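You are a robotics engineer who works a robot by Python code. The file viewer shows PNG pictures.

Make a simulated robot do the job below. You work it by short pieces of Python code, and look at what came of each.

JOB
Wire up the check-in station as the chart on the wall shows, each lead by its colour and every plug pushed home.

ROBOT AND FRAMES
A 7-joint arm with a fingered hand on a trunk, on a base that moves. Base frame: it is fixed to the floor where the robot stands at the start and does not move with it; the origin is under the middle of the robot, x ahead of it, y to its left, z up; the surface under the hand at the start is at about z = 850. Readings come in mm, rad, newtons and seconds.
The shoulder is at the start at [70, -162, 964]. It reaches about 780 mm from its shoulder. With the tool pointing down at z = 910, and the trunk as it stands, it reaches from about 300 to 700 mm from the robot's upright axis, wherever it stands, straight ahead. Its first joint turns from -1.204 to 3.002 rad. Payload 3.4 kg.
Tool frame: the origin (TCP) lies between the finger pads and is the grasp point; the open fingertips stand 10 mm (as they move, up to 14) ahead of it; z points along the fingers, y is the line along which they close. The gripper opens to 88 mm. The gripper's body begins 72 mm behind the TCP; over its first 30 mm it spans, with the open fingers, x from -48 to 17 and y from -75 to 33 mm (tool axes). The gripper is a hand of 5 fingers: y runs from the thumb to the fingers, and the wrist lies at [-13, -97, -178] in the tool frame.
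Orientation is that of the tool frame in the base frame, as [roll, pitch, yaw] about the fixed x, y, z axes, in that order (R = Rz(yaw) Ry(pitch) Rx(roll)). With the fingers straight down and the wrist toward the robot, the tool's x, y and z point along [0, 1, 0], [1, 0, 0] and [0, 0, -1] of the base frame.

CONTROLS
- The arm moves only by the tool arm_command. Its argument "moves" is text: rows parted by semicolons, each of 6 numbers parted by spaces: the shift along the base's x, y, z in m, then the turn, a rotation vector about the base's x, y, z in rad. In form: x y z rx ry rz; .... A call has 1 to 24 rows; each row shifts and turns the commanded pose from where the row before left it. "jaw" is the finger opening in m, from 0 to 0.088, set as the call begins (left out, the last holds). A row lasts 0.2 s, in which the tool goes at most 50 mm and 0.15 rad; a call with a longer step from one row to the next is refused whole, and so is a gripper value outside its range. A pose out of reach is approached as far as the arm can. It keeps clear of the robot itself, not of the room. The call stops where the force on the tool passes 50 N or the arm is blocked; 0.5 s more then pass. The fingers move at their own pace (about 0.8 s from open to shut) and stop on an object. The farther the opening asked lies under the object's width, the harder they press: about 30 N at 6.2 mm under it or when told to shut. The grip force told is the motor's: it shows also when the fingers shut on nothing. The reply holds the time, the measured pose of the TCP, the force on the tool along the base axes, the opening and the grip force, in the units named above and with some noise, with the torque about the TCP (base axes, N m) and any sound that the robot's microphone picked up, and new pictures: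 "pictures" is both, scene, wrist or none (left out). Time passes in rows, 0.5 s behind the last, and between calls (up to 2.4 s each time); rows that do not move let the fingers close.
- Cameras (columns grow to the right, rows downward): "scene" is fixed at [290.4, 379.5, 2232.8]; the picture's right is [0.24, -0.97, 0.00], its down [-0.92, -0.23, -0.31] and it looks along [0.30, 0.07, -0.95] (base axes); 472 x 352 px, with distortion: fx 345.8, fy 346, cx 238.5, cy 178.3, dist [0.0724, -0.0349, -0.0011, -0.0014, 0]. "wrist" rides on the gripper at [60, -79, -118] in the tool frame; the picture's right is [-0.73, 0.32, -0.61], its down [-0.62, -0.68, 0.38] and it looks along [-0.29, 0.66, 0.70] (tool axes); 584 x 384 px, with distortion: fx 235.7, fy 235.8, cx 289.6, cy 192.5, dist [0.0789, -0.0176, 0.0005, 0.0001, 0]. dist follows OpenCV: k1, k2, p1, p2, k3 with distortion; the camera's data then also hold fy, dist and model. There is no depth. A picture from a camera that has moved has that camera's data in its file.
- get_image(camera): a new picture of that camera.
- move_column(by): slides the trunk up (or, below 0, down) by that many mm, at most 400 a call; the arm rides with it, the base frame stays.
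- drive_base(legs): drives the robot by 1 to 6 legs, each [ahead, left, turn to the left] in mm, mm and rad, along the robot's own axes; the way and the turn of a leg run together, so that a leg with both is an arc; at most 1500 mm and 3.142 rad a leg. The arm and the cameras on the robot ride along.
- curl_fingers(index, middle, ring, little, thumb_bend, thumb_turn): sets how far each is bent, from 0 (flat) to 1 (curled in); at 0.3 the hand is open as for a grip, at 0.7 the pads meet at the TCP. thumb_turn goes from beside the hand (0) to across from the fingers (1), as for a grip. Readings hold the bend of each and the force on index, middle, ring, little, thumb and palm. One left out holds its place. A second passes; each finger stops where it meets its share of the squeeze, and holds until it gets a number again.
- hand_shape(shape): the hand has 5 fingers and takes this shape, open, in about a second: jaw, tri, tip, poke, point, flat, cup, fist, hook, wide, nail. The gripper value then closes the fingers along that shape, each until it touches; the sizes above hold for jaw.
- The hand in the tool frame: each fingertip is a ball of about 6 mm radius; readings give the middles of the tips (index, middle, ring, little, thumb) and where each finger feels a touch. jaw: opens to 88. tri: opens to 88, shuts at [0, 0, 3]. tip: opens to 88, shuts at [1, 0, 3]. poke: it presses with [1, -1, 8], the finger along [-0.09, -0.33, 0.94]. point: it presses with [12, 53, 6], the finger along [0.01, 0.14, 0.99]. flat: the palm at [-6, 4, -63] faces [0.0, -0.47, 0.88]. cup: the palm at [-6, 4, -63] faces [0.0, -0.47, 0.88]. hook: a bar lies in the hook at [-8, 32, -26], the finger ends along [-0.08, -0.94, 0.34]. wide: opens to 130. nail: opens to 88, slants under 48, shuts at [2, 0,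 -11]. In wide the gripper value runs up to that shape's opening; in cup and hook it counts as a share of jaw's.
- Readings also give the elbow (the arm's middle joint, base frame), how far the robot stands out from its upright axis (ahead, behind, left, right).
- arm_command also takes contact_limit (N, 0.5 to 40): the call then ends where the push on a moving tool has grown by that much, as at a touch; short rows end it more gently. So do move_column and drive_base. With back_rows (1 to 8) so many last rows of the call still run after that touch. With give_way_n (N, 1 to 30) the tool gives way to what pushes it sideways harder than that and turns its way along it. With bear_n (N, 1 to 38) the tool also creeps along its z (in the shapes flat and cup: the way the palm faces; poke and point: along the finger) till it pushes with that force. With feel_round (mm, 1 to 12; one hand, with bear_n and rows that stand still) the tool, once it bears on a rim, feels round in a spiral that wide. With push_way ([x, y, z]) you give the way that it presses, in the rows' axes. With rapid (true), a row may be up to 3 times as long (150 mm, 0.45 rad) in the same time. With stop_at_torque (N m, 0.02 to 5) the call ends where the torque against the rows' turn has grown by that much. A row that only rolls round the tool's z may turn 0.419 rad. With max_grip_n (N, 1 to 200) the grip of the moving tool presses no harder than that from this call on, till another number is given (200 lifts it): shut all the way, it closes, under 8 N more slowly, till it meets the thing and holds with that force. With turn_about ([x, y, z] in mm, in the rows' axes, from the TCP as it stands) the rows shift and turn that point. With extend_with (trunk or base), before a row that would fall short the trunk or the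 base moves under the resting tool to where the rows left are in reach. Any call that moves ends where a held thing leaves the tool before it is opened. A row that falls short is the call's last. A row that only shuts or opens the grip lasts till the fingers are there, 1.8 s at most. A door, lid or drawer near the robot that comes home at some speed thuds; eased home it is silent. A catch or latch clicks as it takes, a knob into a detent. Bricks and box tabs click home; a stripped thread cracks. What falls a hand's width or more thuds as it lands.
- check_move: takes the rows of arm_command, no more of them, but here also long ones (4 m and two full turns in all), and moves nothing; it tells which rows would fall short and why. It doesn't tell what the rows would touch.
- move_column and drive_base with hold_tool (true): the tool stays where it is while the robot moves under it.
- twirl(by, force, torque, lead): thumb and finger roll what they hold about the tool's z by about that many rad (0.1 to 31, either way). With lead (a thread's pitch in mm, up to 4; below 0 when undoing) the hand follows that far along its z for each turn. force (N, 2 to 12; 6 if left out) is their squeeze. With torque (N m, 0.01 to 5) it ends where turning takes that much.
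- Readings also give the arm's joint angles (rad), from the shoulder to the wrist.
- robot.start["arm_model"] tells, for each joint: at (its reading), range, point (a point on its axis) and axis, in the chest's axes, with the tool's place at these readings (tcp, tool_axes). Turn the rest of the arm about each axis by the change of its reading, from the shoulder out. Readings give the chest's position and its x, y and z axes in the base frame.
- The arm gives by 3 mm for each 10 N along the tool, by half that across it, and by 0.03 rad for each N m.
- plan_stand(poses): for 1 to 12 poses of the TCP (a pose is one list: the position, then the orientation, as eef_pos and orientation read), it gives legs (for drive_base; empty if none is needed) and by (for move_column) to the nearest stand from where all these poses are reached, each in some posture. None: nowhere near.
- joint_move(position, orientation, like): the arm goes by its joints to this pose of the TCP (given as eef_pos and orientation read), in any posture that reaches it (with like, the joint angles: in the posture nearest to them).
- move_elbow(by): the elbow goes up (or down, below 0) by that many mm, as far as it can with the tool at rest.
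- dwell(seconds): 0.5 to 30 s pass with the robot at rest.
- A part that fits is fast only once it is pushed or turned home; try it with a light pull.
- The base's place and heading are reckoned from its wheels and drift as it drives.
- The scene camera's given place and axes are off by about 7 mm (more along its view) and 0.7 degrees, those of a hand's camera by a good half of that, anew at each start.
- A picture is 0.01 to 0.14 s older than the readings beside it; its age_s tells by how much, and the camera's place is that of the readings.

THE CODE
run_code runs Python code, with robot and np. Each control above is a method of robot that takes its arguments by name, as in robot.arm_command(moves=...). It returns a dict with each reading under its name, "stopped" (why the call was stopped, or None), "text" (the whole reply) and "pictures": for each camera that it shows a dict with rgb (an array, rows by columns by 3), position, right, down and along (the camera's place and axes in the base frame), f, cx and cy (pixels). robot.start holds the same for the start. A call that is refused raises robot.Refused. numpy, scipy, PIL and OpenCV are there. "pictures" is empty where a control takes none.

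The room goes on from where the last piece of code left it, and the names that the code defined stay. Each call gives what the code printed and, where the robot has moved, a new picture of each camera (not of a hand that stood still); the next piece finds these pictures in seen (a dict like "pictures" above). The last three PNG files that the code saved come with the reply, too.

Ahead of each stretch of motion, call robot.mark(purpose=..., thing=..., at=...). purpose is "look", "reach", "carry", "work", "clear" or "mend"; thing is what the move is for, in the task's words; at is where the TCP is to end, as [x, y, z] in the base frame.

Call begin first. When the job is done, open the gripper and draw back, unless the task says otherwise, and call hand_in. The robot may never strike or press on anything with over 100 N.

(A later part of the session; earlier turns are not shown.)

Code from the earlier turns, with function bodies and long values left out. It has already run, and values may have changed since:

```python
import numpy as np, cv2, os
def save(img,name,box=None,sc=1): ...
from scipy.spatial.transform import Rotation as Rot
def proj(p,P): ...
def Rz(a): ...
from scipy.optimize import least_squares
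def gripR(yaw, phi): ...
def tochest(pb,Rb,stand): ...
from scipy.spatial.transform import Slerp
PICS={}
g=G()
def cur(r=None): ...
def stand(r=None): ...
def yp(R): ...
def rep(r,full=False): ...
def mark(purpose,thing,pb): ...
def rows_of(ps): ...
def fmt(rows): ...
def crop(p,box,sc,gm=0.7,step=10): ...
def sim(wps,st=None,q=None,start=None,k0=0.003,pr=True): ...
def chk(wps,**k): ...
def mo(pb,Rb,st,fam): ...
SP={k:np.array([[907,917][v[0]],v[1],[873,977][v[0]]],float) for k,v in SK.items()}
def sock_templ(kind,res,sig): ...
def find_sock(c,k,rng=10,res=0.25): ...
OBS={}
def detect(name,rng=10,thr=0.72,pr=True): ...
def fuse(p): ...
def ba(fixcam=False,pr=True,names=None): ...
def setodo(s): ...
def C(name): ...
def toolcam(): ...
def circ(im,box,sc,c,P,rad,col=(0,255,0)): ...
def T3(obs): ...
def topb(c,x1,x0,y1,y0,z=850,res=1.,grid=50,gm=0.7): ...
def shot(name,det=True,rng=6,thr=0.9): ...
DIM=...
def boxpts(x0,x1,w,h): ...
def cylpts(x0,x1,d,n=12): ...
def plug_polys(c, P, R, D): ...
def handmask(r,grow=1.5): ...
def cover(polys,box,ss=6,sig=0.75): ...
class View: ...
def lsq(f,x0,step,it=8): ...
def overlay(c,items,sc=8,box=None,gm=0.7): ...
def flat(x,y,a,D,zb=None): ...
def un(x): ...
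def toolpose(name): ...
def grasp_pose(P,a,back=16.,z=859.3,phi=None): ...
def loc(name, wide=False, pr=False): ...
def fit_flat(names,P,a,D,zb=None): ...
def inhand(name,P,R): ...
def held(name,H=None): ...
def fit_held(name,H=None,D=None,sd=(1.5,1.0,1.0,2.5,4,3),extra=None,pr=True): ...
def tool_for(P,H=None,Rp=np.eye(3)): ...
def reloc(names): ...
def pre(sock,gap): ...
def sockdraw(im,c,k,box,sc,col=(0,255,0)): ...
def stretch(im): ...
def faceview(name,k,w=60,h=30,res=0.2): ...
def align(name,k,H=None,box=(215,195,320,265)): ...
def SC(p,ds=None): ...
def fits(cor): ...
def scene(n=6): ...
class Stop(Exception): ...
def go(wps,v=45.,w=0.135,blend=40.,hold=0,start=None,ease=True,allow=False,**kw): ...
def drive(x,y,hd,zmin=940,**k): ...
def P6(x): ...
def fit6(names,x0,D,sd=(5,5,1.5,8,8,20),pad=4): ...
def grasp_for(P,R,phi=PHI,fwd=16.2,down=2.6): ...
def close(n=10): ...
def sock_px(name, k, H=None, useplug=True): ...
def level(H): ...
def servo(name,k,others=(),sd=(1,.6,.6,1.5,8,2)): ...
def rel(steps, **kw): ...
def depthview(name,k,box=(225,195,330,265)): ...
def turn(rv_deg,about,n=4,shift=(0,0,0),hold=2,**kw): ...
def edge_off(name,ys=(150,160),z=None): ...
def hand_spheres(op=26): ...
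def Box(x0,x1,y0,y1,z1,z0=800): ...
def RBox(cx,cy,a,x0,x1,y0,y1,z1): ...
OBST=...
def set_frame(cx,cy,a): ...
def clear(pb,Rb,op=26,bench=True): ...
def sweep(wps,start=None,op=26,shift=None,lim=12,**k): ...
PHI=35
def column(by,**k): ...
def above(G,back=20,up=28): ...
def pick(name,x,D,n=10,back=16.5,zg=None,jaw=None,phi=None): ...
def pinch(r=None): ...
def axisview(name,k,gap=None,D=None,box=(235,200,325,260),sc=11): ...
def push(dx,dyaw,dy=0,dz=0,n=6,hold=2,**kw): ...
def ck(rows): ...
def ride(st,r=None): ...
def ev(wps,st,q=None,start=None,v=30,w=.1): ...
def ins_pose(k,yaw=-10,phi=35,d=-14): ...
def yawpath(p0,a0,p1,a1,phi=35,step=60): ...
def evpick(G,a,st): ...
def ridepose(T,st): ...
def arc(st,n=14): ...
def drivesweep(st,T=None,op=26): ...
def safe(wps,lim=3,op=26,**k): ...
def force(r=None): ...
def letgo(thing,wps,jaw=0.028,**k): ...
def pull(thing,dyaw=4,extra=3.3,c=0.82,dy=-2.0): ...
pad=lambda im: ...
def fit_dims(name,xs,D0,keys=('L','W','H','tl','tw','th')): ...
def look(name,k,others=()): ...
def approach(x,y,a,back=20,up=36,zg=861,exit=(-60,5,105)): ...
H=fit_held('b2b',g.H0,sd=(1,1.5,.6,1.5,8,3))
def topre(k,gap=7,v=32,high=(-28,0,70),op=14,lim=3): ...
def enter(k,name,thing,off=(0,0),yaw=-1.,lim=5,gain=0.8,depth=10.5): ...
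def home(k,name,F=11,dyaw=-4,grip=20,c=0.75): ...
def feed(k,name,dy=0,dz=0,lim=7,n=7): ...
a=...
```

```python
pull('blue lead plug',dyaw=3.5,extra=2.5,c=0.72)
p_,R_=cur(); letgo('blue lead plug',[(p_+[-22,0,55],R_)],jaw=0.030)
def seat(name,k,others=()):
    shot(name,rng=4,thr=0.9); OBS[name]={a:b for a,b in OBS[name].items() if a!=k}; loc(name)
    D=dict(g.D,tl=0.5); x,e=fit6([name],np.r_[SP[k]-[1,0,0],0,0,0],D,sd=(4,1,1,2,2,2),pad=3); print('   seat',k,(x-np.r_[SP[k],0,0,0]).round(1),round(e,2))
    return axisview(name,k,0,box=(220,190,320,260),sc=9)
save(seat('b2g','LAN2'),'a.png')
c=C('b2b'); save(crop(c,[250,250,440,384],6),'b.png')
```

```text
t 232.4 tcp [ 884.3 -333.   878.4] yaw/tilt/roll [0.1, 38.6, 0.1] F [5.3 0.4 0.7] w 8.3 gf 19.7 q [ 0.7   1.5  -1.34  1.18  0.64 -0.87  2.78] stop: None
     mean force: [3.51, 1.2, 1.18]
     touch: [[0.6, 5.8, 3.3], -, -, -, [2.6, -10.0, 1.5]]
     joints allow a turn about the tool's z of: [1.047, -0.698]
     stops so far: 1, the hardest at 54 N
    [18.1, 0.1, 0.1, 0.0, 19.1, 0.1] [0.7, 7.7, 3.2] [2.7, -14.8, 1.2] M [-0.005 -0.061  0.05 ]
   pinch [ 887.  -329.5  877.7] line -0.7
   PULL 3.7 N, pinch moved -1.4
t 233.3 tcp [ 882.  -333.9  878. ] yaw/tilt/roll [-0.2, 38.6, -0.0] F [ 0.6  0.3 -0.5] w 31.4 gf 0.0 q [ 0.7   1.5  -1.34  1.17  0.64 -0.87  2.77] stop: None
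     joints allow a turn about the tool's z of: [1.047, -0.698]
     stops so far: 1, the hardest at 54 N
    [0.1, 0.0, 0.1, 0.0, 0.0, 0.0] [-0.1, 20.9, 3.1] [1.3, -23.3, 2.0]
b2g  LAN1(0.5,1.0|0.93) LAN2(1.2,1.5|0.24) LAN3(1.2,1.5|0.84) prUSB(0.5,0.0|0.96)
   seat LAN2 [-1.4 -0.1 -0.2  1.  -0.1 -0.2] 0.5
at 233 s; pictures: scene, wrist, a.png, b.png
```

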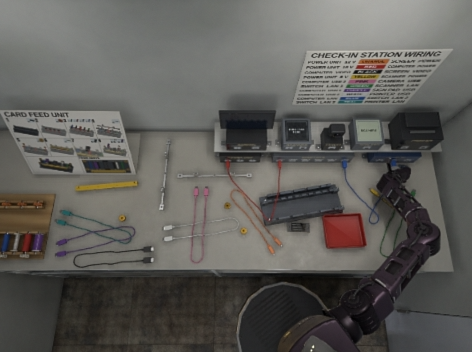

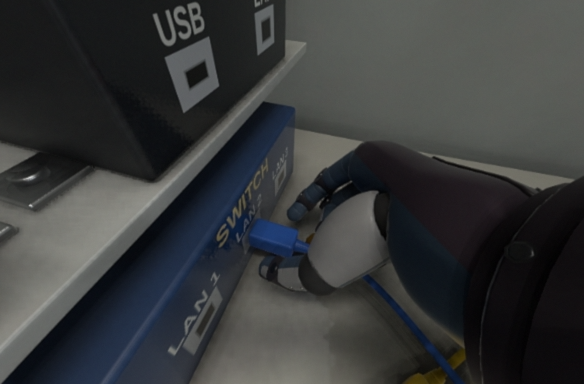

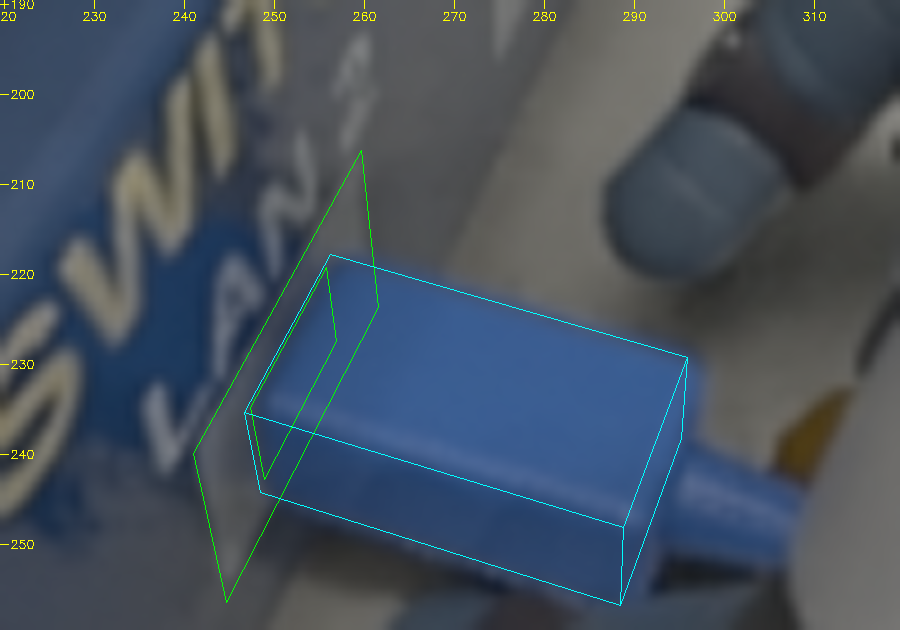

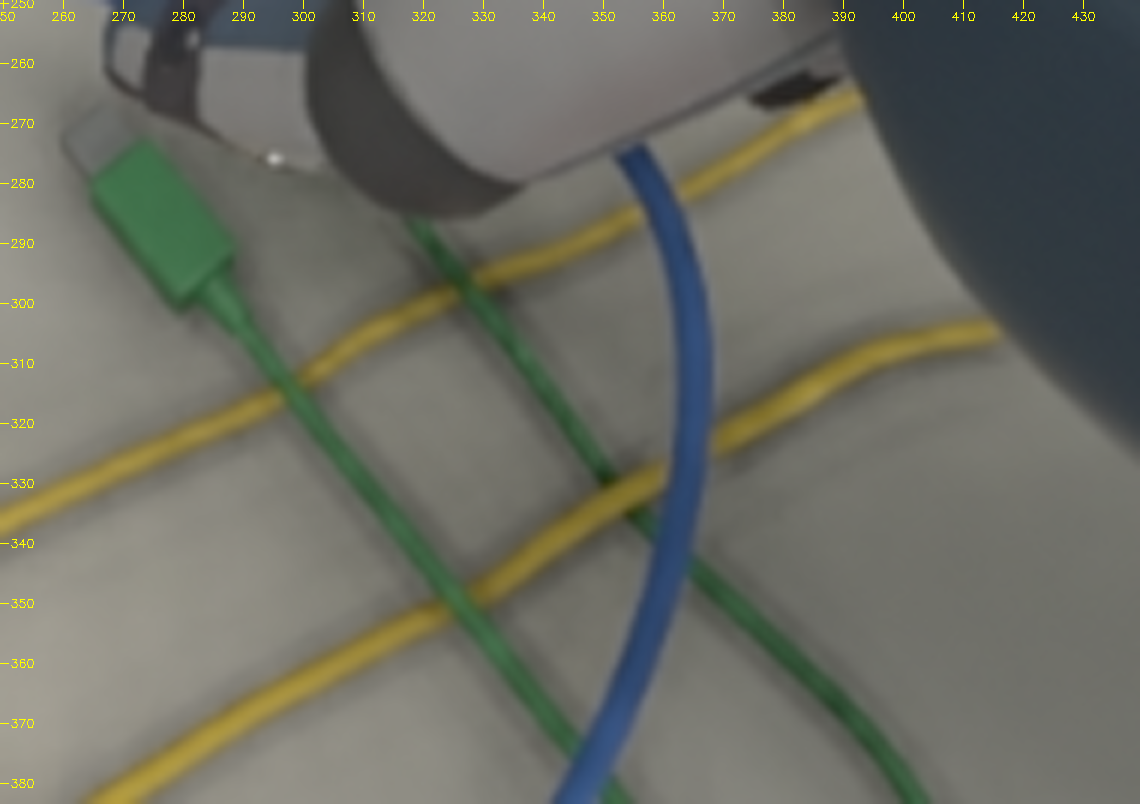

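```python
sc=scene(10); save(topb(sc,860,460,420,0,z=856,res=0.45),'b.png')
p_,R_=cur(); ex=[(p_+[-8,0,25],R_),(np.array([800,-310,1000.]),gripR(8,35))]
q1,_,_=sim(ex); s0=stand()
G=grasp_pose([528,174,0],210,20,860.5); A=above(G,12,36)
def plan(st,T,q,wf):
    pc,Rc=tochest(T[0],T[1],s0); Rn=Rz(np.radians(st[2])); s=(Rn@pc+[st[0],st[1],st[3]],Rn@Rc); wps=wf(s)
    o=ev(wps,st,q=q,start=s); ok=len(o)==len(wps) and max(x[0] for x in o)<3
    return ok,min(x[1] for x in o),o[-1][3],s
for y in (65,130,200,270):
  for hd in (36,50,65):
    for cz in (1187,1260):
        st=(183,y,hd,cz); T=(np.array([700,-310,1000.]),gripR(8,35)); 
        ok,m,q,s=plan(st,ex[1],q1,lambda s:yawpath(s[0],yp(s[1])[0],A[0]+[0,0,60],210)+[A,G])
        if ok: print(st,round(m,2),q.round(2),s[0].round())
```

```text
[ 874. -334.  903.] err 0.0 marg 0.23 [ 0.71  1.57 -1.31  1.28  0.65 -0.92  2.76] elbow [ 532. -268. 1171.] low 1152.0
   [ 800. -310. 1000.] err 0.0 marg 0.24 [ 0.75  1.97 -1.27  1.81  0.75 -1.    2.66] elbow [ 457. -305. 1263.] low 1171.0
(183, 65, 50, 1260) 0.2 [ 0.72  1.07 -1.32  1.53 -0.99  1.09  2.15] [ 873. -138. 1072.]
(183, 65, 65, 1187) 0.32 [ 0.44  1.54 -1.12  1.83 -0.72  0.95  2.07] [902.  48. 999.]
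(183, 65, 65, 1260) 0.35 [ 0.76  1.38 -1.63  1.63 -0.62  0.86  1.86] [ 902.   48. 1072.]
(183, 130, 36, 1260) 0.05 [ 0.82  0.93 -1.39  1.5  -1.07  1.22  2.13] [ 803. -233. 1072.]
(183, 130, 50, 1187) 0.09 [ 0.46  1.34 -0.96  1.82 -0.98  1.18  2.22] [873. -73. 999.]
(183, 130, 50, 1260) 0.25 [ 0.74  1.24 -1.48  1.62 -0.87  1.03  1.99] [ 873.  -73. 1072.]
(183, 130, 65, 1187) 0.31 [ 0.6   1.69 -1.45  1.88 -0.59  0.91  1.82] [902. 113. 999.]
(183, 130, 65, 1260) 0.35 [ 0.85  1.5  -1.87  1.68 -0.49  0.84  1.64] [ 902.  113. 1072.]
(183, 200, 36, 1260) 0.07 [ 0.81  1.11 -1.48  1.57 -1.    1.2   1.98] [ 803. -163. 1072.]
(183, 200, 50, 1187) 0.14 [ 0.49  1.55 -1.18  1.86 -0.82  1.1   1.95] [873.  -3. 999.]
(183, 200, 50, 1260) 0.25 [ 0.77  1.39 -1.65  1.66 -0.76  1.    1.77] [ 873.   -3. 1072.]
(183, 200, 65, 1187) 0.25 [ 0.74  1.82 -1.74  1.88 -0.53  0.95  1.59] [902. 183. 999.]
(183, 200, 65, 1260) 0.33 [ 0.98  1.61 -2.15  1.68 -0.4   0.87  1.41] [ 902.  183. 1072.]
(183, 270, 36, 1260) 0.05 [ 0.8   1.26 -1.56  1.58 -0.93  1.2   1.8 ] [ 803.  -93. 1072.]
(183, 270, 50, 1187) 0.11 [ 0.54  1.69 -1.4   1.83 -0.71  1.1   1.69] [873.  67. 999.]
(183, 270, 50, 1260) 0.2 [ 0.81  1.5  -1.82  1.63 -0.66  1.02  1.55] [ 873.   67. 1072.]
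(183, 270, 65, 1187) 0.16 [ 0.83  1.92 -1.96  1.82 -0.5   1.03  1.38] [902. 253. 999.]
(183, 270, 65, 1260) 0.16 [ 1.1   1.69 -2.4   1.61 -0.35  0.94  1.2 ] [ 902.  253. 1072.]
at 233 s; pictures: b.png
```

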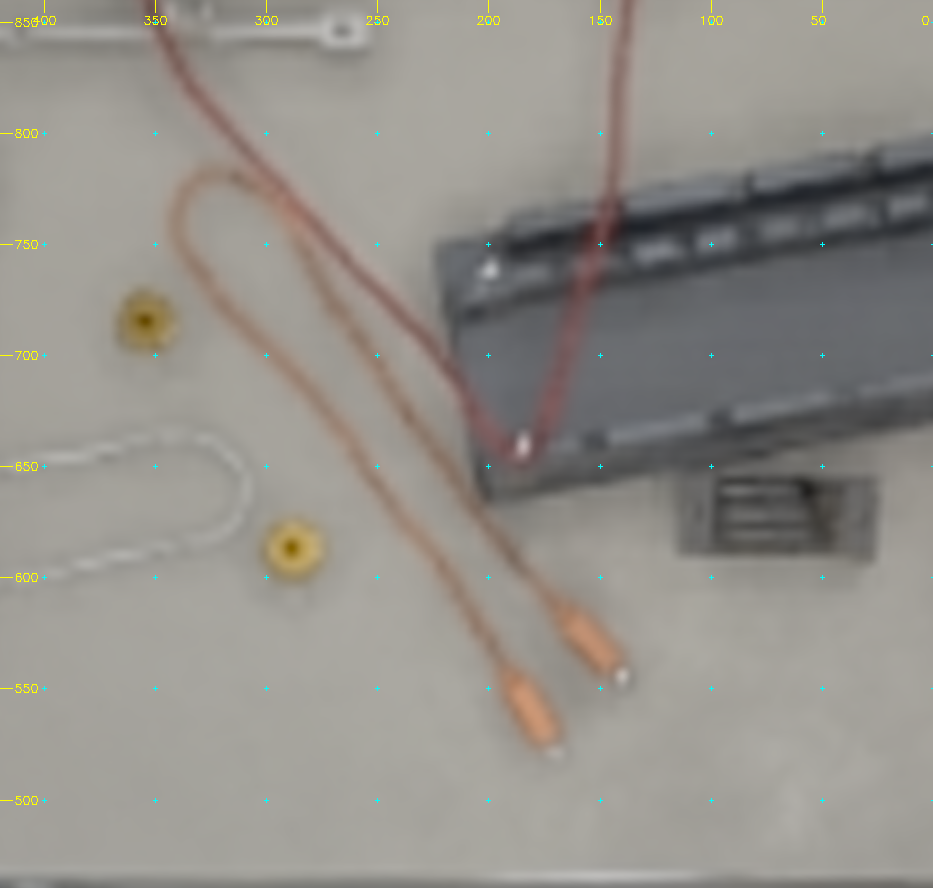

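```python
for P,a in (((527,174),208),((559,144),220)):
    for phi in (35,30,25,20):
        G_=grasp_pose([P[0],P[1],0],a,20,860.5,phi); print(P,phi,{k:(round(float(d)),int(i)) for k,(d,i) in clear(G_[0],G_[1],26).items() if d<14})
st=(183,170,60); T=(np.array([690,150,1000.]),gripR(85,33)); T0=ridepose(T,st); print(T0[0],yp(T0[1]))
ex=[(p_+[-8,0,25],R_),(np.array([815,-315,985.]),gripR(8,35)),T0]; sweep(ex); print(chk(ex)); q1,_,_=sim(ex); drivesweep(st,T0)
G=grasp_pose([527,174,0],208,20,860.5,31); A=above(G,8,38)
w2=yawpath(T[0],85,A[0]+[0,0,50],208,phi=31)+[A]
sim(w2+[G],st=st+(1187,),q=q1,start=T); sweep(w2+[G],start=T)
```

```text
(527, 174) 35 {'f_front': (5, 22), 'f_pinFL': (-3, 22)}
(527, 174) 30 {'f_front': (13, 22), 'f_pinFL': (4, 22)}
(527, 174) 25 {'f_pinFL': (12, 22)}
(527, 174) 20 {}
(559, 144) 35 {'f_front': (-4, 21), 'f_pinFL': (-12, 22)}
(559, 144) 30 {'f_front': (3, 21), 'f_pinFL': (-6, 22)}
(559, 144) 25 {'f_front': (10, 21), 'f_pinFL': (0, 22)}
(559, 144) 20 {'f_pinFL': (7, 22)}
[ 636.5408649  -168.95797622 1000.        ] (np.float64(60.3), np.float64(33.0), np.float64(-0.0))
   clearance: {'nut1': (11, 0, [882.0, -334.0, 878.0])}
every row is in reach
   [ 874. -334.  903.] err 0.0 marg 0.23 [ 0.71  1.57 -1.31  1.28  0.65 -0.92  2.76] elbow [ 532. -268. 1171.] low 1152.0
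   [ 815. -315.  985.] err 0.0 marg 0.24 [ 0.74  1.91 -1.28  1.72  0.74 -0.97  2.65] elbow [ 470. -302. 1250.] low 1171.0
   [ 637. -169. 1000.] err 0.0 marg 0.07 [ 0.91  2.41 -1.66  2.45  0.14 -0.42  2.54] elbow [ 328. -313. 1315.] low 1250.0
   drive: clearance (76, 'f_pinFR', 0, [661.0, -98.0, 1000.0]) base x max 190 hand [[637.0, -169.0, 1000.0], [682.0, 0.0, 1000.0], [690.0, 150.0, 1000.0]]
   [644. 162. 983.] err 0.0 marg 0.07 [ 0.92  2.36 -1.7   2.24 -0.12  0.25  2.26] elbow [ 482. -108. 1306.] low 1306.0
   [598. 175. 966.] err 0.0 marg 0.21 [ 0.86  2.16 -1.59  2.08 -0.32  0.73  2.03] elbow [ 537.  -84. 1284.] low 1284.0
   [552. 187. 948.] err 0.0 marg 0.36 [ 0.73  1.91 -1.34  2.07 -0.63  1.05  1.95] elbow [ 594.  -41. 1249.] low 1249.0
   [552. 187. 898.] err 0.0 marg 0.36 [ 0.69  1.81 -1.44  1.99 -0.65  0.95  1.86] elbow [ 610.  -26. 1224.] low 1224.0
   [545. 183. 860.] err 0.0 marg 0.46 [ 0.65  1.73 -1.51  1.94 -0.65  0.87  1.78] elbow [ 619.  -15. 1205.] low 1205.0
   clearance: {'f_front': (12, 22, [545.0, 183.0, 860.0]), 'f_pinFL': (2, 22, [545.0, 183.0, 860.0])}
at 233 s; pictures: scene, wrist
```

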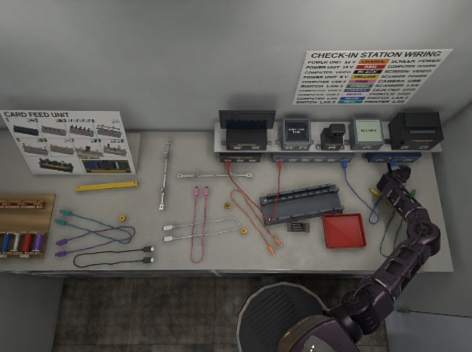

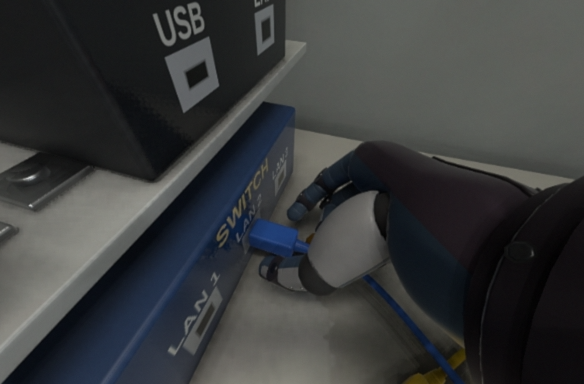

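```python
st=(180,170,60); T=(np.array([720,150,1000.]),gripR(75,32)); T0=ridepose(T,st)
ex=[(p_+[-8,0,25],R_),(np.array([815,-315,985.]),gripR(8,35)),T0]; safe(ex); assert drivesweep(st,T0)>20
G=grasp_pose([527,174,0],208,20,860.5,27); A=above(G,8,38)
mark('reach','orange lead plug',G[0]); go(ex,jaw=0.026); drive(*st)
shot('o1a',rng=10,thr=0.85); reloc(['o1a'])
w2=yawpath(cur()[0],yp(cur()[1])[0],A[0]+[0,0,50],208,phi=28)+[A]; safe(w2+[G]); go(w2,hold=1)
shot('o1b',det=False); x,e=fit_flat(['o1b'],[527,174,0],208,DIM['p']); print(x,e)
save(overlay(C('o1b'),[flat(*x,DIM['p'])+(DIM['p'],)]),'a.png')
```

```text
clearance: {'nut1': (11, 0, [882.0, -334.0, 878.0])}
   drive: clearance (73, 'f_pinFR', 0, [698.0, -83.0, 1000.0]) base x max 188 hand [[667.0, -183.0, 1000.0], [713.0, -6.0, 1000.0], [720.0, 150.0, 1000.0]]
t 235.9 tcp [ 665.4 -182.6 1000.3] yaw/tilt/roll [50.4, 31.9, 0.1] F [0.3 0.2 0.2] w 24.6 gf 0.1 q [ 0.84  2.34 -1.55  2.41  0.28 -0.59  2.6 ] stop: None
     joints allow a turn about the tool's z of: [2.618, -6.283]
     stops so far: 1, the hardest at 54 N
t 237.9 tcp [ 718.   146.5 1001.4] yaw/tilt/roll [74.6, 31.9, 0.1] F [ 0.5 -1.2 -0.1] w 24.6 gf 0.1 q [ 0.84  2.34 -1.55  2.41  0.28 -0.59  2.6 ] stop: None
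     stops so far: 1, the hardest at 54 N
   stand [ 178.5  173.3   60.  1187.8]
o1a  PU19(-1.8,1.2|0.72) PU12(-1.5,1.0|0.98) PU5(-1.2,0.8|0.98) cPOW(-1.2,1.0|0.75) sPOW(-1.2,0.8|0.99) sVID(-1.5,0.5|0.99) scPOW(-1.5,0.2|0.98) scLAN(-1.8,0.2|0.97) cam(-2.2,0.0|0.99) sign(-3.2,-0.5|0.96)
   odo 0.07 [4.9 0.1 0. ] rms 0.35
   clearance: {'f_pinFL': (9, 22, [545.0, 183.0, 860.0])}
t 242.3 tcp [553.3 187.2 897.9] yaw/tilt/roll [-151.8, 27.1, -0.0] F [-0.8 -0.3 -0.7] w 24.6 gf 0.0 q [ 0.65  1.84 -1.41  2.02 -0.65  0.89  1.81] stop: None
     joints allow a turn about the tool's z of: [1.222, -0.698]
     stops so far: 1, the hardest at 54 N
[528.64450871 174.22745359 209.71120251] 0.6500933331514039
at 242 s; pictures: scene, wrist, a.png
```

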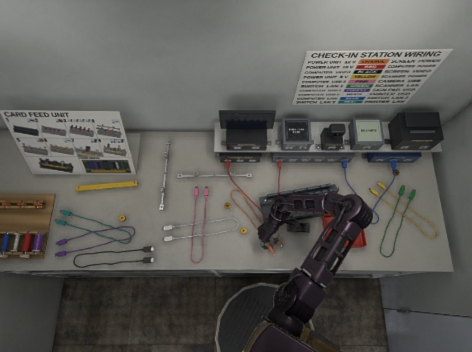

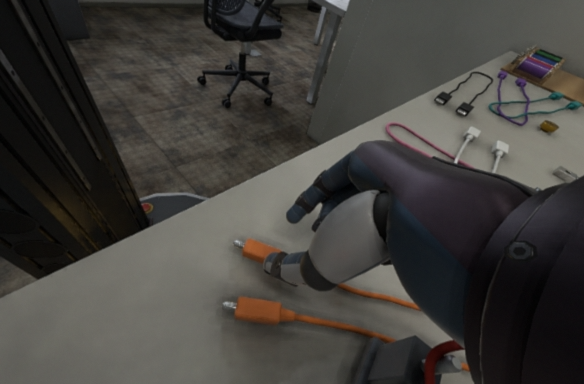

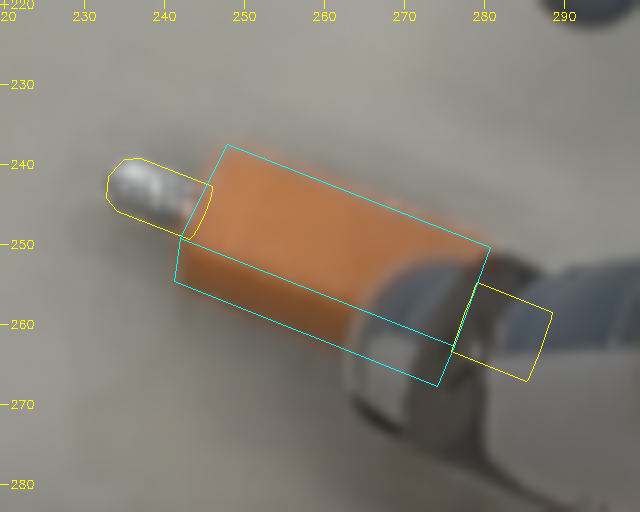

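```python
xs,Do=fit_dims('o1b',[x,[559,144,218]],DIM['p'],keys=('L','W','H'))
DIM['po']=Do; x=xs[0]; xo2=xs[1]
def close(n=10):
    r=rep(robot.arm_command(moves='0 0 0 0 0 0',jaw=0.0,max_grip_n=n))
    if r['gripper_force']<0.6*n: r=rel([(0,0,0.4),(0,0,0),(0,0,0),(0,0,0)],jaw=0.0,max_grip_n=n)
    print('   ',r['finger forces'],r['fingertips'][0],r['fingertips'][4]); return r
G=grasp_pose([x[0],x[1],0],x[2],19,860.6,27); assert sweep([G],op=26)>3
im=pick('o1b',x,Do,n=12,back=19,zg=860.6,phi=27)
print(pinch()); save(im,'a.png')
p_,R_=cur(); st=(183,700,36); T=(np.array([800,305,1000.]),gripR(3,28)); T0=ridepose(T,st); print(T0[0],yp(T0[1]))
```

```text
[528.5 174.4 209.9 560.7 144.5 221.8  29.   11.    9. ] rms 0.59
   clearance: {'f_pinFL': (9, 22, [545.0, 184.0, 861.0])}
t 243.5 tcp [546.1 182.9 861.9] yaw/tilt/roll [-150.1, 26.8, 0.0] F [-0.8 -0.3 -0.7] w 24.6 gf 0.1 q [ 0.61  1.76 -1.47  1.98 -0.68  0.82  1.74] stop: None
     joints allow a turn about the tool's z of: [0.698, -0.873]
     stops so far: 1, the hardest at 54 N
t 245.0 tcp [545.9 182.9 862.3] yaw/tilt/roll [-150.1, 26.8, 0.0] F [-0.1 -0.6 -0.3] w 8.6 gf 11.7 q [ 0.61  1.76 -1.47  1.99 -0.68  0.82  1.74] stop: None
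     mean force: [0.14, 0.0, 0.18]
     touch: [[1.7, 6.2, 2.9], -, -, -, [0.2, -5.6, 1.3]]
     joints allow a turn about the tool's z of: [0.698, -0.873]
     stops so far: 1, the hardest at 54 N
    [10.9, 0.0, 0.1, 0.1, 10.9, 0.0] [1.2, 8.6, 2.5] [-0.3, -9.8, 1.0]
o1b_g 
   held: change [-0.1  0.7 -0.1 -0.3 -0.3 -3. ] rms 0.85 front [20.  -0.3 -2.6] rpy [ 0.1 -8.5 -3. ]
(array([545.14355973, 181.81424032, 860.94148716]), array([ 10.90956047, -14.95293257,   0.67178707]))
[ 903.65776439   64.4793117  1000.        ] (np.float64(27.1), np.float64(28.0), np.float64(-0.0))
at 245 s; pictures: scene, wrist, a.png
```

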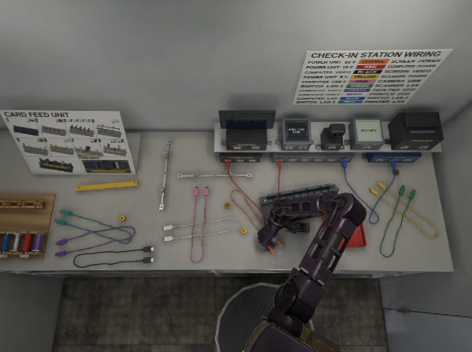

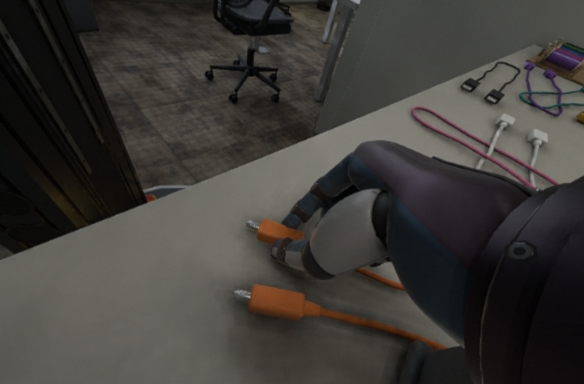

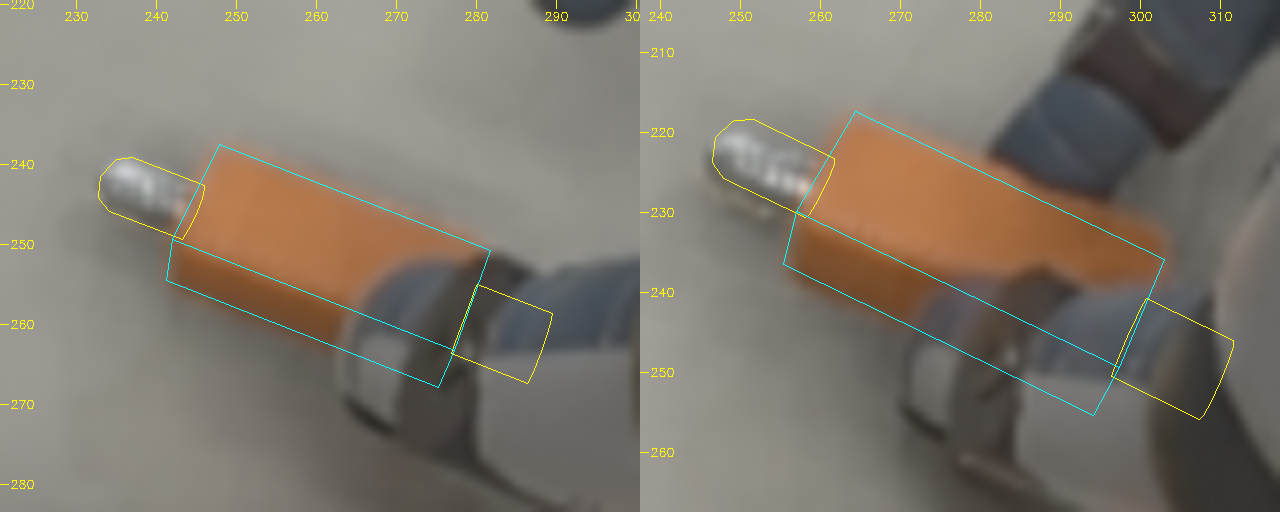

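```python
T0=(np.array([745,125,1000.]),gripR(55,29))
wps=[(p_+[-2,-1,50],R_)]+yawpath(p_+[0,0,115],210,T0[0],55,phi=28,step=55)
safe(wps,op=12); q1,_,_=sim(wps); st=(183,700,36); assert drivesweep(st,T0,12)>20
mark('carry','orange lead plug',[870,303,881]); go(wps,blend=30); drive(*st)
shot('o1c',rng=10,thr=0.85); reloc(['o1c']); H=fit_held('o1c',g.H0,sd=(1,1,.6,1.5,8,3))
sc=scene(8); save(topb(sc,960,460,600,0,z=855,res=0.7),'b.png')
save(overlay(C('o1c'),[held('o1c',H)+(g.D,)]),'a.png')
```

```text
clearance: {'f_pinFL': (10, 22, [546.0, 183.0, 862.0])}
   [544. 182. 912.] err 0.0 marg 0.44 [ 0.64  1.89 -1.39  2.08 -0.66  0.91  1.81] elbow [ 596.  -31. 1247.] low 1215.0
   [612. 164. 985.] err 0.0 marg 0.30 [ 0.77  2.27 -1.55  2.1  -0.17  0.65  1.96] elbow [ 513.  -80. 1315.] low 1247.0
   [679. 144. 992.] err 0.0 marg 0.15 [ 0.84  2.41 -1.65  2.28  0.16 -0.02  2.22] elbow [ 471.  -98. 1326.] low 1315.0
   [ 745.  125. 1000.] err 0.0 marg 0.11 [ 0.84  2.25 -1.44  2.39  0.57 -0.95  2.61] elbow [ 513.  -85. 1305.] low 1305.0
   drive: clearance (73, 'f_pinRL', 0, [712.0, 214.0, 1000.0]) base x max 183 hand [[745.0, 125.0, 1000.0], [694.0, 283.0, 1000.0], [680.0, 425.0, 1000.0]]
t 250.9 tcp [743.1 126.1 998.1] yaw/tilt/roll [55.0, 27.8, 0.1] F [ 0.4  0.2 -0.6] w 8.6 gf 12.3 q [ 0.74  2.25 -1.4   2.4   0.53 -0.94  2.69] stop: None
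     touch: [[1.7, 5.0, 2.8], -, -, -, [0.4, -4.4, 1.8]]
     joints allow a turn about the tool's z of: [2.269, -6.283]
     stops so far: 1, the hardest at 54 N
t 254.6 tcp [679.4 427.1 997.9] yaw/tilt/roll [31.1, 27.7, 0.1] F [-0.2 -0.7 -0.3] w 6.0 gf 12.2 q [ 0.74  2.25 -1.39  2.4   0.54 -0.94  2.69] stop: None
     touch: [[6.3, 6.3, 4.3], -, -, -, [3.4, -4.6, 2.9]]
     stops so far: 1, the hardest at 54 N
   stand [ 178.6  698.7   35.8 1187.3]
o1c  PU19(-2.8,-1.0|0.77) PU12(-2.8,-1.5|0.98) PU5(-3.0,-1.5|0.98) cPOW(-3.0,10.0|0.54) cVID(-3.2,-1.2|0.92) USB1(-3.2,-1.0|0.91) USB2(-3.2,-1.0|0.88) USB3(-2.8,-1.0|0.82) cLAN(-3.5,-2.8|0.45) LAN1(-2.8,-1.0|0.70) LAN2(-5.2,-3.0|0.45) LAN3(-3.2,-1.2|0.55) sPOW(-2.2,-1.2|0.99) sVID(-2.8,-1.2|0.99) scPOW(-3.2,-1.0|0.97) scLAN(-3.2,-1.0|0.96) cam(-3.0,-1.0|0.95) sign(-3.0,-1.0|0.89) prUSB(-2.2,-0.8|0.84) prLAN(-2.2,-0.8|0.67)
   odo 0.0 [5.6 3.  0. ] rms 0.35
   held: change [ 3.   1.1 -0.2 -0.1  1.9  4.8] rms 1.06 front [23.1  1.8 -2.8] rpy [-0.8 -6.6  1.8]
at 255 s; pictures: scene, wrist, b.png, a.png
```

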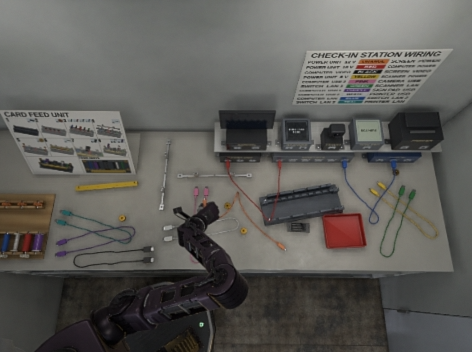

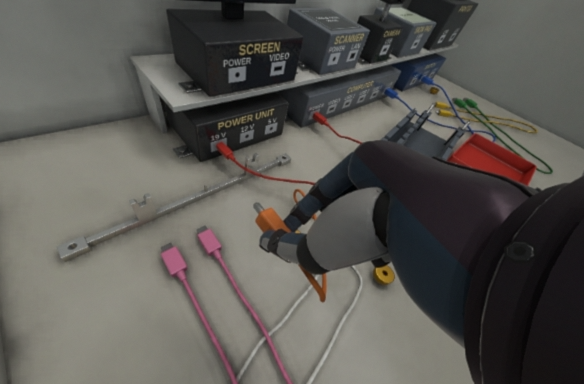

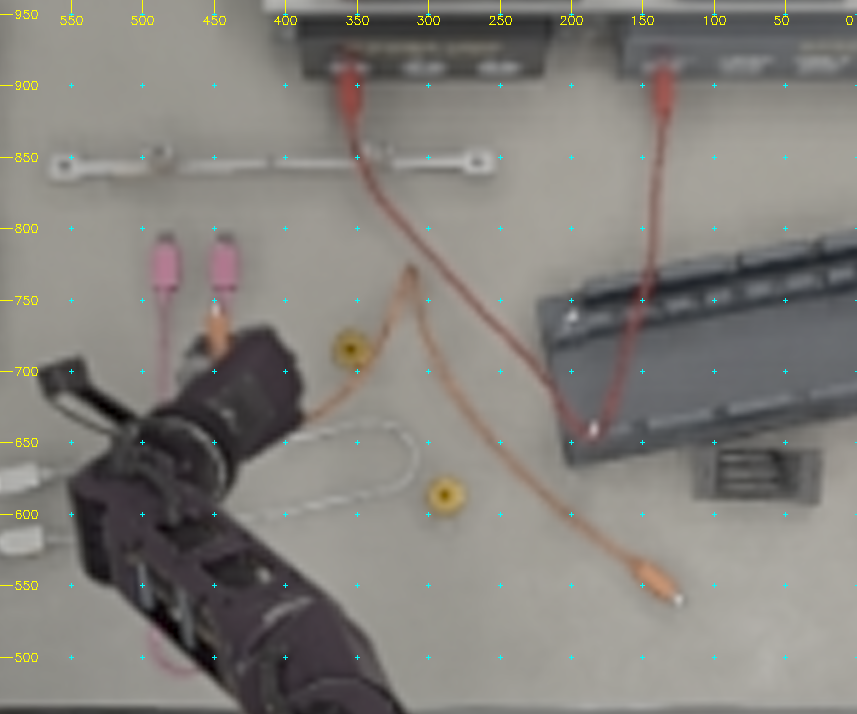

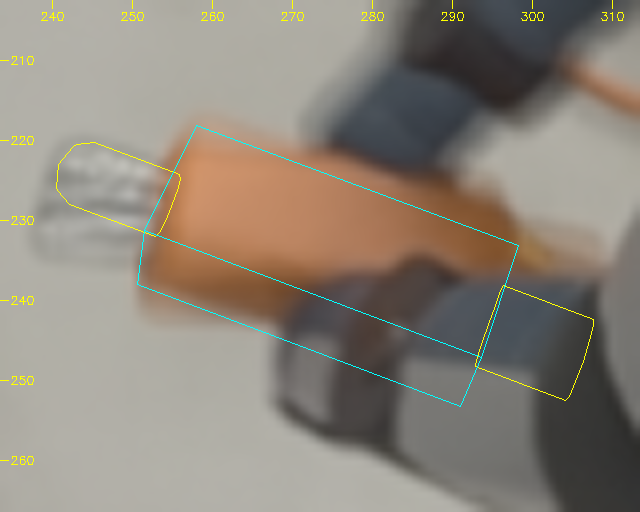

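```python
p=robot.get_image(camera='wrist'); print(p['text'][:900])
shot('o1d',det=False); save(crop(C('o1d'),[225,175,335,285],9),'a.png')
print(PICS['o1d']['r']['fingertips'],PICS['o1d']['r']['grip_width'],PICS['o1d']['r']['finger forces'])
```

```text
taken
[[7.7, 8.4, 4.0], [-7.2, -1.5, -48.5], [-21.3, -3.9, -54.4], [-30.5, -3.8, -58.5], [1.8, -9.2, 1.8]] 6.0 [13.4, 0.0, 0.0, 0.0, 13.5, 0.1]
at 255 s; pictures: a.png
```

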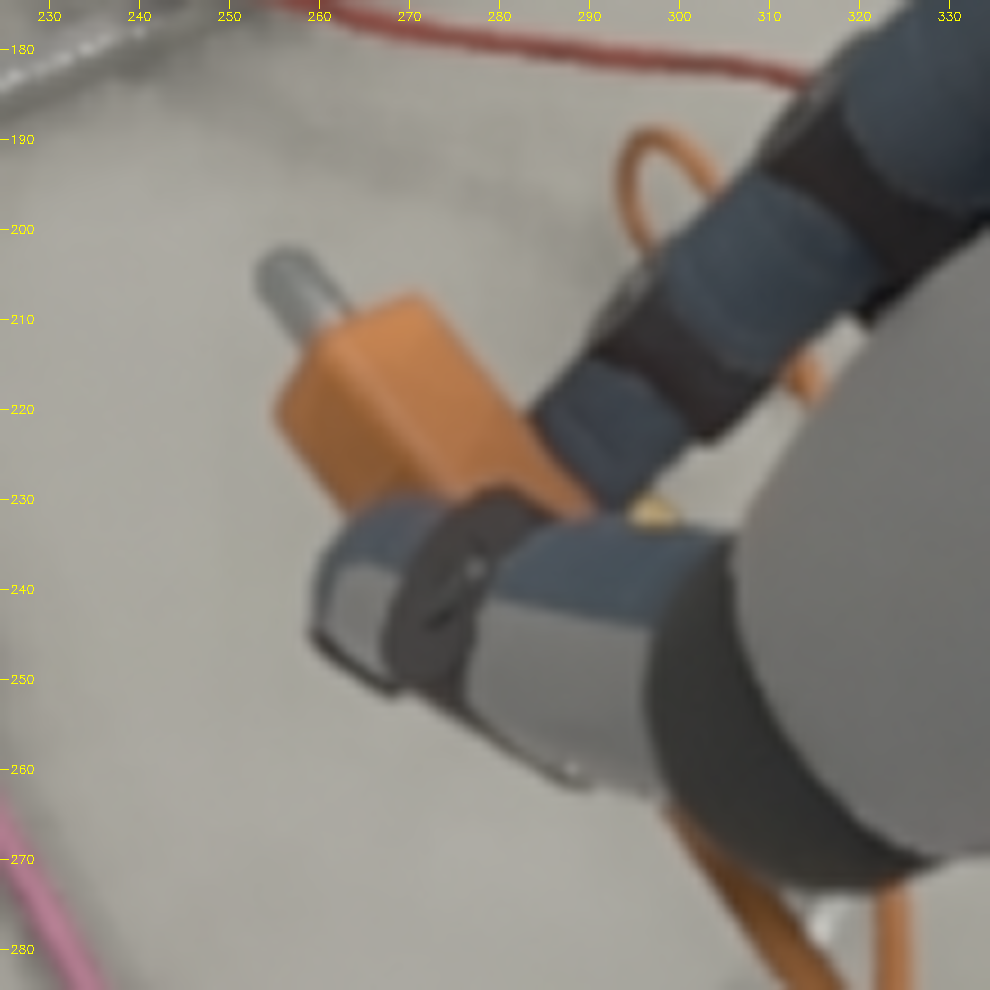

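```python
mark('mend','orange lead plug: straighten in the pinch',cur()[0])
r=rel([(0,0,0)]*3,max_grip_n=8,jaw=0.0)
shot('o1e',det=False); save(crop(C('o1e'),[225,175,335,285],9),'a.png')
```

```text
t 255.8 tcp [680.5 429.2 997.9] yaw/tilt/roll [31.0, 27.7, 0.1] F [-0.1 -1.  -0.1] w 6.1 gf 8.5 q [ 0.74  2.25 -1.39  2.4   0.54 -0.94  2.69] stop: None
     mean force: [0.08, 0.11, 0.0]
     touch: [[1.7, 6.0, 2.9], -, -, -, [2.8, -5.2, 3.1]]
     joints allow a turn about the tool's z of: [2.269, -6.283]
     stops so far: 1, the hardest at 54 N
    [7.6, 0.1, 0.1, 0.0, 7.6, 0.0] [1.0, 10.1, 3.3] [3.5, -9.6, 2.7]
at 256 s; pictures: scene, wrist, a.png
```

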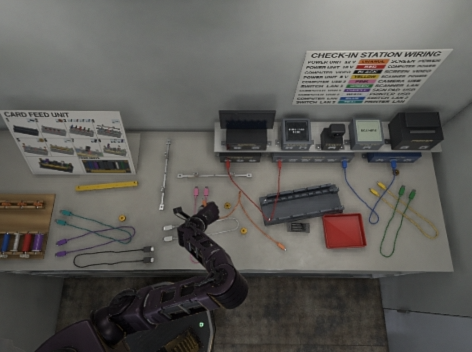

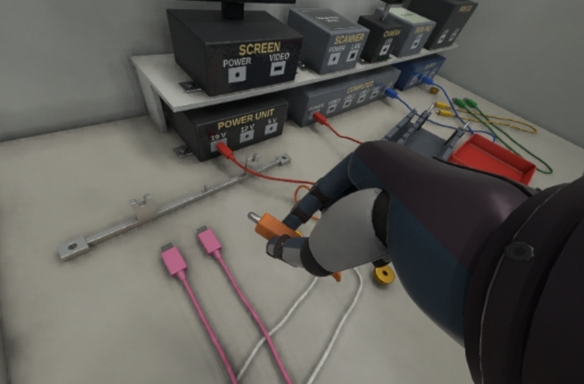

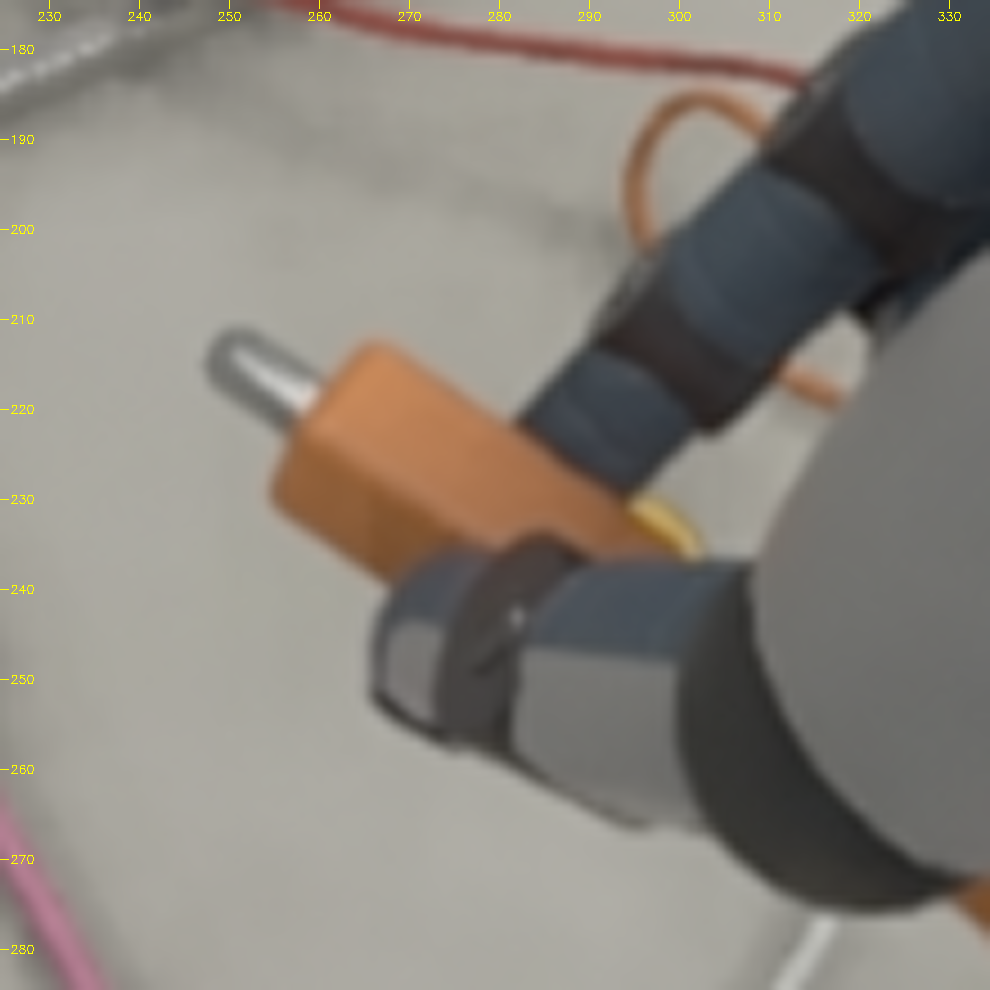

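```python
def fit_px(pts,D,H0,tips=None):
    # pts: list of (plug-frame point, pixel); returns the in-hand pose
    tc=toolcam()
    def un(x): return H0[0]+H0[1]@x[:3],H0[1]@Rot.from_euler('xyz',x[3:],degrees=True).as_matrix()
    def f(x):
        P,R=un(x); r=[(proj(tc,np.array([a for a,b in pts])@R.T+P)-np.array([b for a,b in pts])).ravel()/0.6,x/[6,6,6,8,30,15]]
        if tips is not None: m=(tips[0]+tips[1])/2; r.append([(R.T@(m-P))[1]/0.6])
        return np.concatenate(r)
    s=least_squares(f,np.zeros(6)); print('rms',np.sqrt(np.mean(s.fun**2)).round(2)); return un(s.x)
D=dict(DIM['po'],W=11.6,H=10.6); t=np.array(g.r['fingertips']); w,h=D['W']/2,D['H']/2
pts=[((0,-w,h),(266.3,211.8)),((0,w,h),(257.6,221.5)),((0,w,-h),(254.3,229.8)),((9.9,0,0),(248.6,212.6)),((-12,-w,h),(281.5,221)),((-11,w,-h),(268,239.5))]
H1=fit_px(pts,D,g.H0,(t[0],t[4])); G0=gripR(0,PHI); print((G0@H1[0]).round(1),Rot.from_matrix(G0@H1[1]).as_euler('xyz',degrees=True).round(1))
H2=fit_held('o1e',H1,D=D,sd=(1,1,1,3,4,3))
c=C('o1e'); save(np.hstack([overlay(c,[held('o1e',H1)+(D,)],box=[235,195,315,259]),overlay(c,[held('o1e',H2)+(D,)],box=[235,195,315,259])]),'a.png')
print('pinch in plug frame',(H2[1].T@((t[0]+t[4])/2-H2[0])).round(1))
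```

```text
rms 0.6
[20.9 -3.5 -0.1] [  5.8 -11.7 -10.9]
   held: change [ 0.5 -1.  -1.1  1.8  2.   1. ] rms 0.84 front [21.6 -4.2 -1.6] rpy [ 7.3 -9.7 -9.7]
pinch in plug frame [-18.1   1.3   3.4]
at 256 s; pictures: a.png
```

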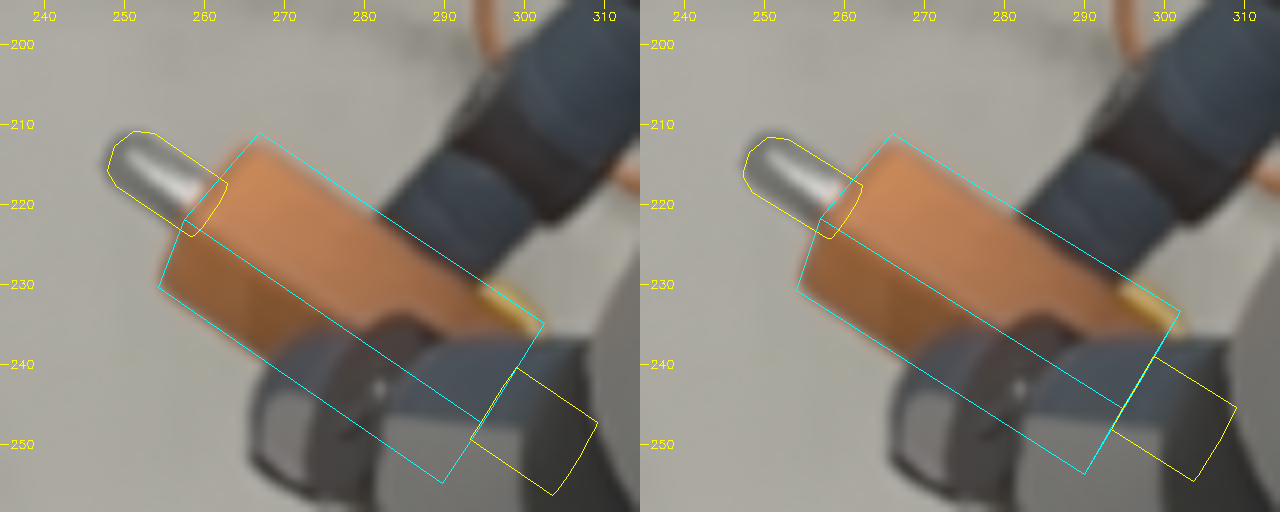

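```python
DIM['po']=g.D=D
g.H=g.H0=level(fit_px([],D,H1) if False else (0.5*(H1[0]+H2[0]),H2[1]))
mark('carry','orange lead plug',[870,303,881])
topre('PU12',op=10,v=36)
def look(name,k,others=(),sd=(1,.6,.6,1.5,8,2)):
    shot(name,rng=4,thr=0.88); OBS[name]={a:b for a,b in OBS[name].items() if SP[a][2]>900 and a!=k}
    return servo(name,k,others,sd=sd)
save(look('o1f','PU12',('PU5',),sd=(1.2,1,.8,2,8,4)),'a.png'); print(pinch(),g.r['fingertips'])
```

```text
pre [867.1 303.2 880.1] (np.float64(9.6), np.float64(25.4), np.float64(1.6))
   clearance: {'PU': (10, 0, [886.0, 303.0, 880.0]), 'rail': (6, 16, [863.0, 303.0, 882.0]), 'fork': (0, 17, [858.0, 303.0, 887.0])}
Traceback (most recent call last):
  File "code156", line 5, in <module>
    topre('PU12',op=10,v=36)
    ~~~~~^^^^^^^^^^^^^^^^^^^
  File "code144", line 7, in topre
    safe(wps+[(Tp[0]+[gap+g.D['tl']+2,0,0],Rz(np.radians(-4))@Tp[1])],op=op,blend=14,lim=lim); go(wps,v=v,blend=14,hold=1)
    ~~~~^^^^^^^^^^^^^^^^^^^^^^^^^^^^^^^^^^^^^^^^^^^^^^^^^^^^^^^^^^^^^^^^^^^^^^^^^^^^^^^^^^^^^
  File "code123", line 20, in safe
    if d<lim or not t.startswith('every'): raise Stop('unsafe: %.0f %s'%(d,t))
                                           ^^^^^^^^^^^^^^^^^^^^^^^^^^^^^^^^^^^
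Stop: unsafe: -0 every row is in reach
at 256 s; pictures: scene, wrist
```

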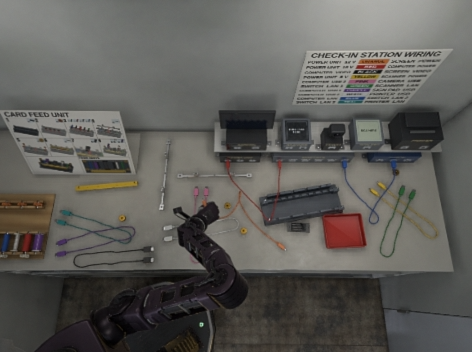

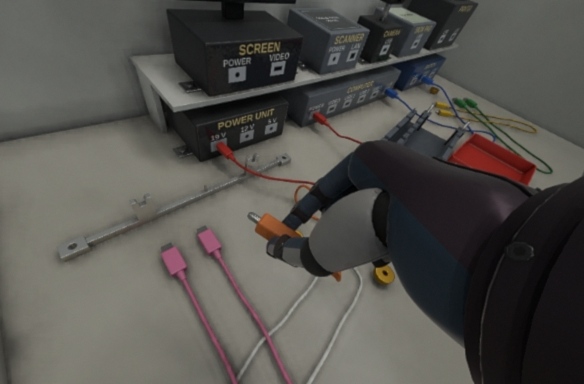

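```python
def topre(k,gap=7,v=32,high=(-28,0,70),low=(-8,0,3),op=14,lim=3,via=()):
    Tp=pre(k,gap); print('   pre',Tp[0].round(1),yp(Tp[1]))
    wps=list(via)+[(Tp[0]+high,Tp[1]),(Tp[0]+low,Tp[1]),(Tp[0]+[0.5,0,-0.3],Tp[1])]
    safe(wps+[(Tp[0]+[gap+g.D['tl']+2,0,0],Rz(np.radians(-4))@Tp[1])],op=op,blend=14,lim=lim); go(wps,v=v,blend=14,hold=1)
def look(name,k,others=(),sd=(1,.6,.6,1.5,8,2)):
    shot(name,rng=4,thr=0.88); OBS[name]={a:b for a,b in OBS[name].items() if SP[a][2]>900 and a!=k}
    return servo(name,k,others,sd=sd)
topre('PU12',op=10,v=36,high=(-16,-8,70),low=(-2,-7,3))
save(look('o1f','PU12',('PU5',),sd=(1.2,1,.8,2,8,4)),'a.png'); print(pinch(),g.r['fingertips'])
```

```text
pre [867.1 303.2 880.1] (np.float64(9.6), np.float64(25.4), np.float64(1.6))
   clearance: {'PU': (10, 0, [886.0, 303.0, 880.0]), 'rail': (8, 16, [866.0, 299.0, 882.0]), 'fork': (6, 17, [866.0, 299.0, 882.0])}
t 259.1 tcp [868.  304.1 880.4] yaw/tilt/roll [9.7, 25.3, 1.4] F [-0.4 -0.7 -0.6] w 7.6 gf 7.7 q [ 0.59  1.56 -1.19  1.15  0.92 -0.82  2.28] stop: None
     touch: [[0.9, 6.3, 3.3], -, -, -, [0.9, -5.8, 2.7]]
     joints allow a turn about the tool's z of: [0.698, -0.698]
     stops so far: 1, the hardest at 54 N
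o1f  PU19(0.8,3.5|0.72) PU12(2.2,3.5|0.85) PU5(3.2,3.8|0.87) sPOW(1.2,0.5|0.95)
   held: change [-1.4  1.5 -1.3  1.7  5.2  5.7] rms 0.80 front [20.7 -0.8 -3.6] rpy [ 0.7 -4.5 -4. ]
    PU12 d[-0.5 -0.4] R2 0.93 PU5 d[-0.2 -0.6] R2 0.96
   loc o1f [-0.9 -0.2  0.3] [-0.01 -0.09  0.04] rms 0.79
   tip - socket [-9.4  4.6 -3.2] rpy [1.5 5.3 5.7]
(array([870.10014133, 304.9       , 878.03670613]), array([-1.9837715 , 18.52734545,  0.34945846])) [[0.5, 8.9, 2.8], [-7.2, -1.5, -48.5], [-21.3, -3.9, -54.4], [-30.5, -3.8, -58.5], [1.5, -9.7, 3.4]]
at 259 s; pictures: scene, wrist, a.png
```

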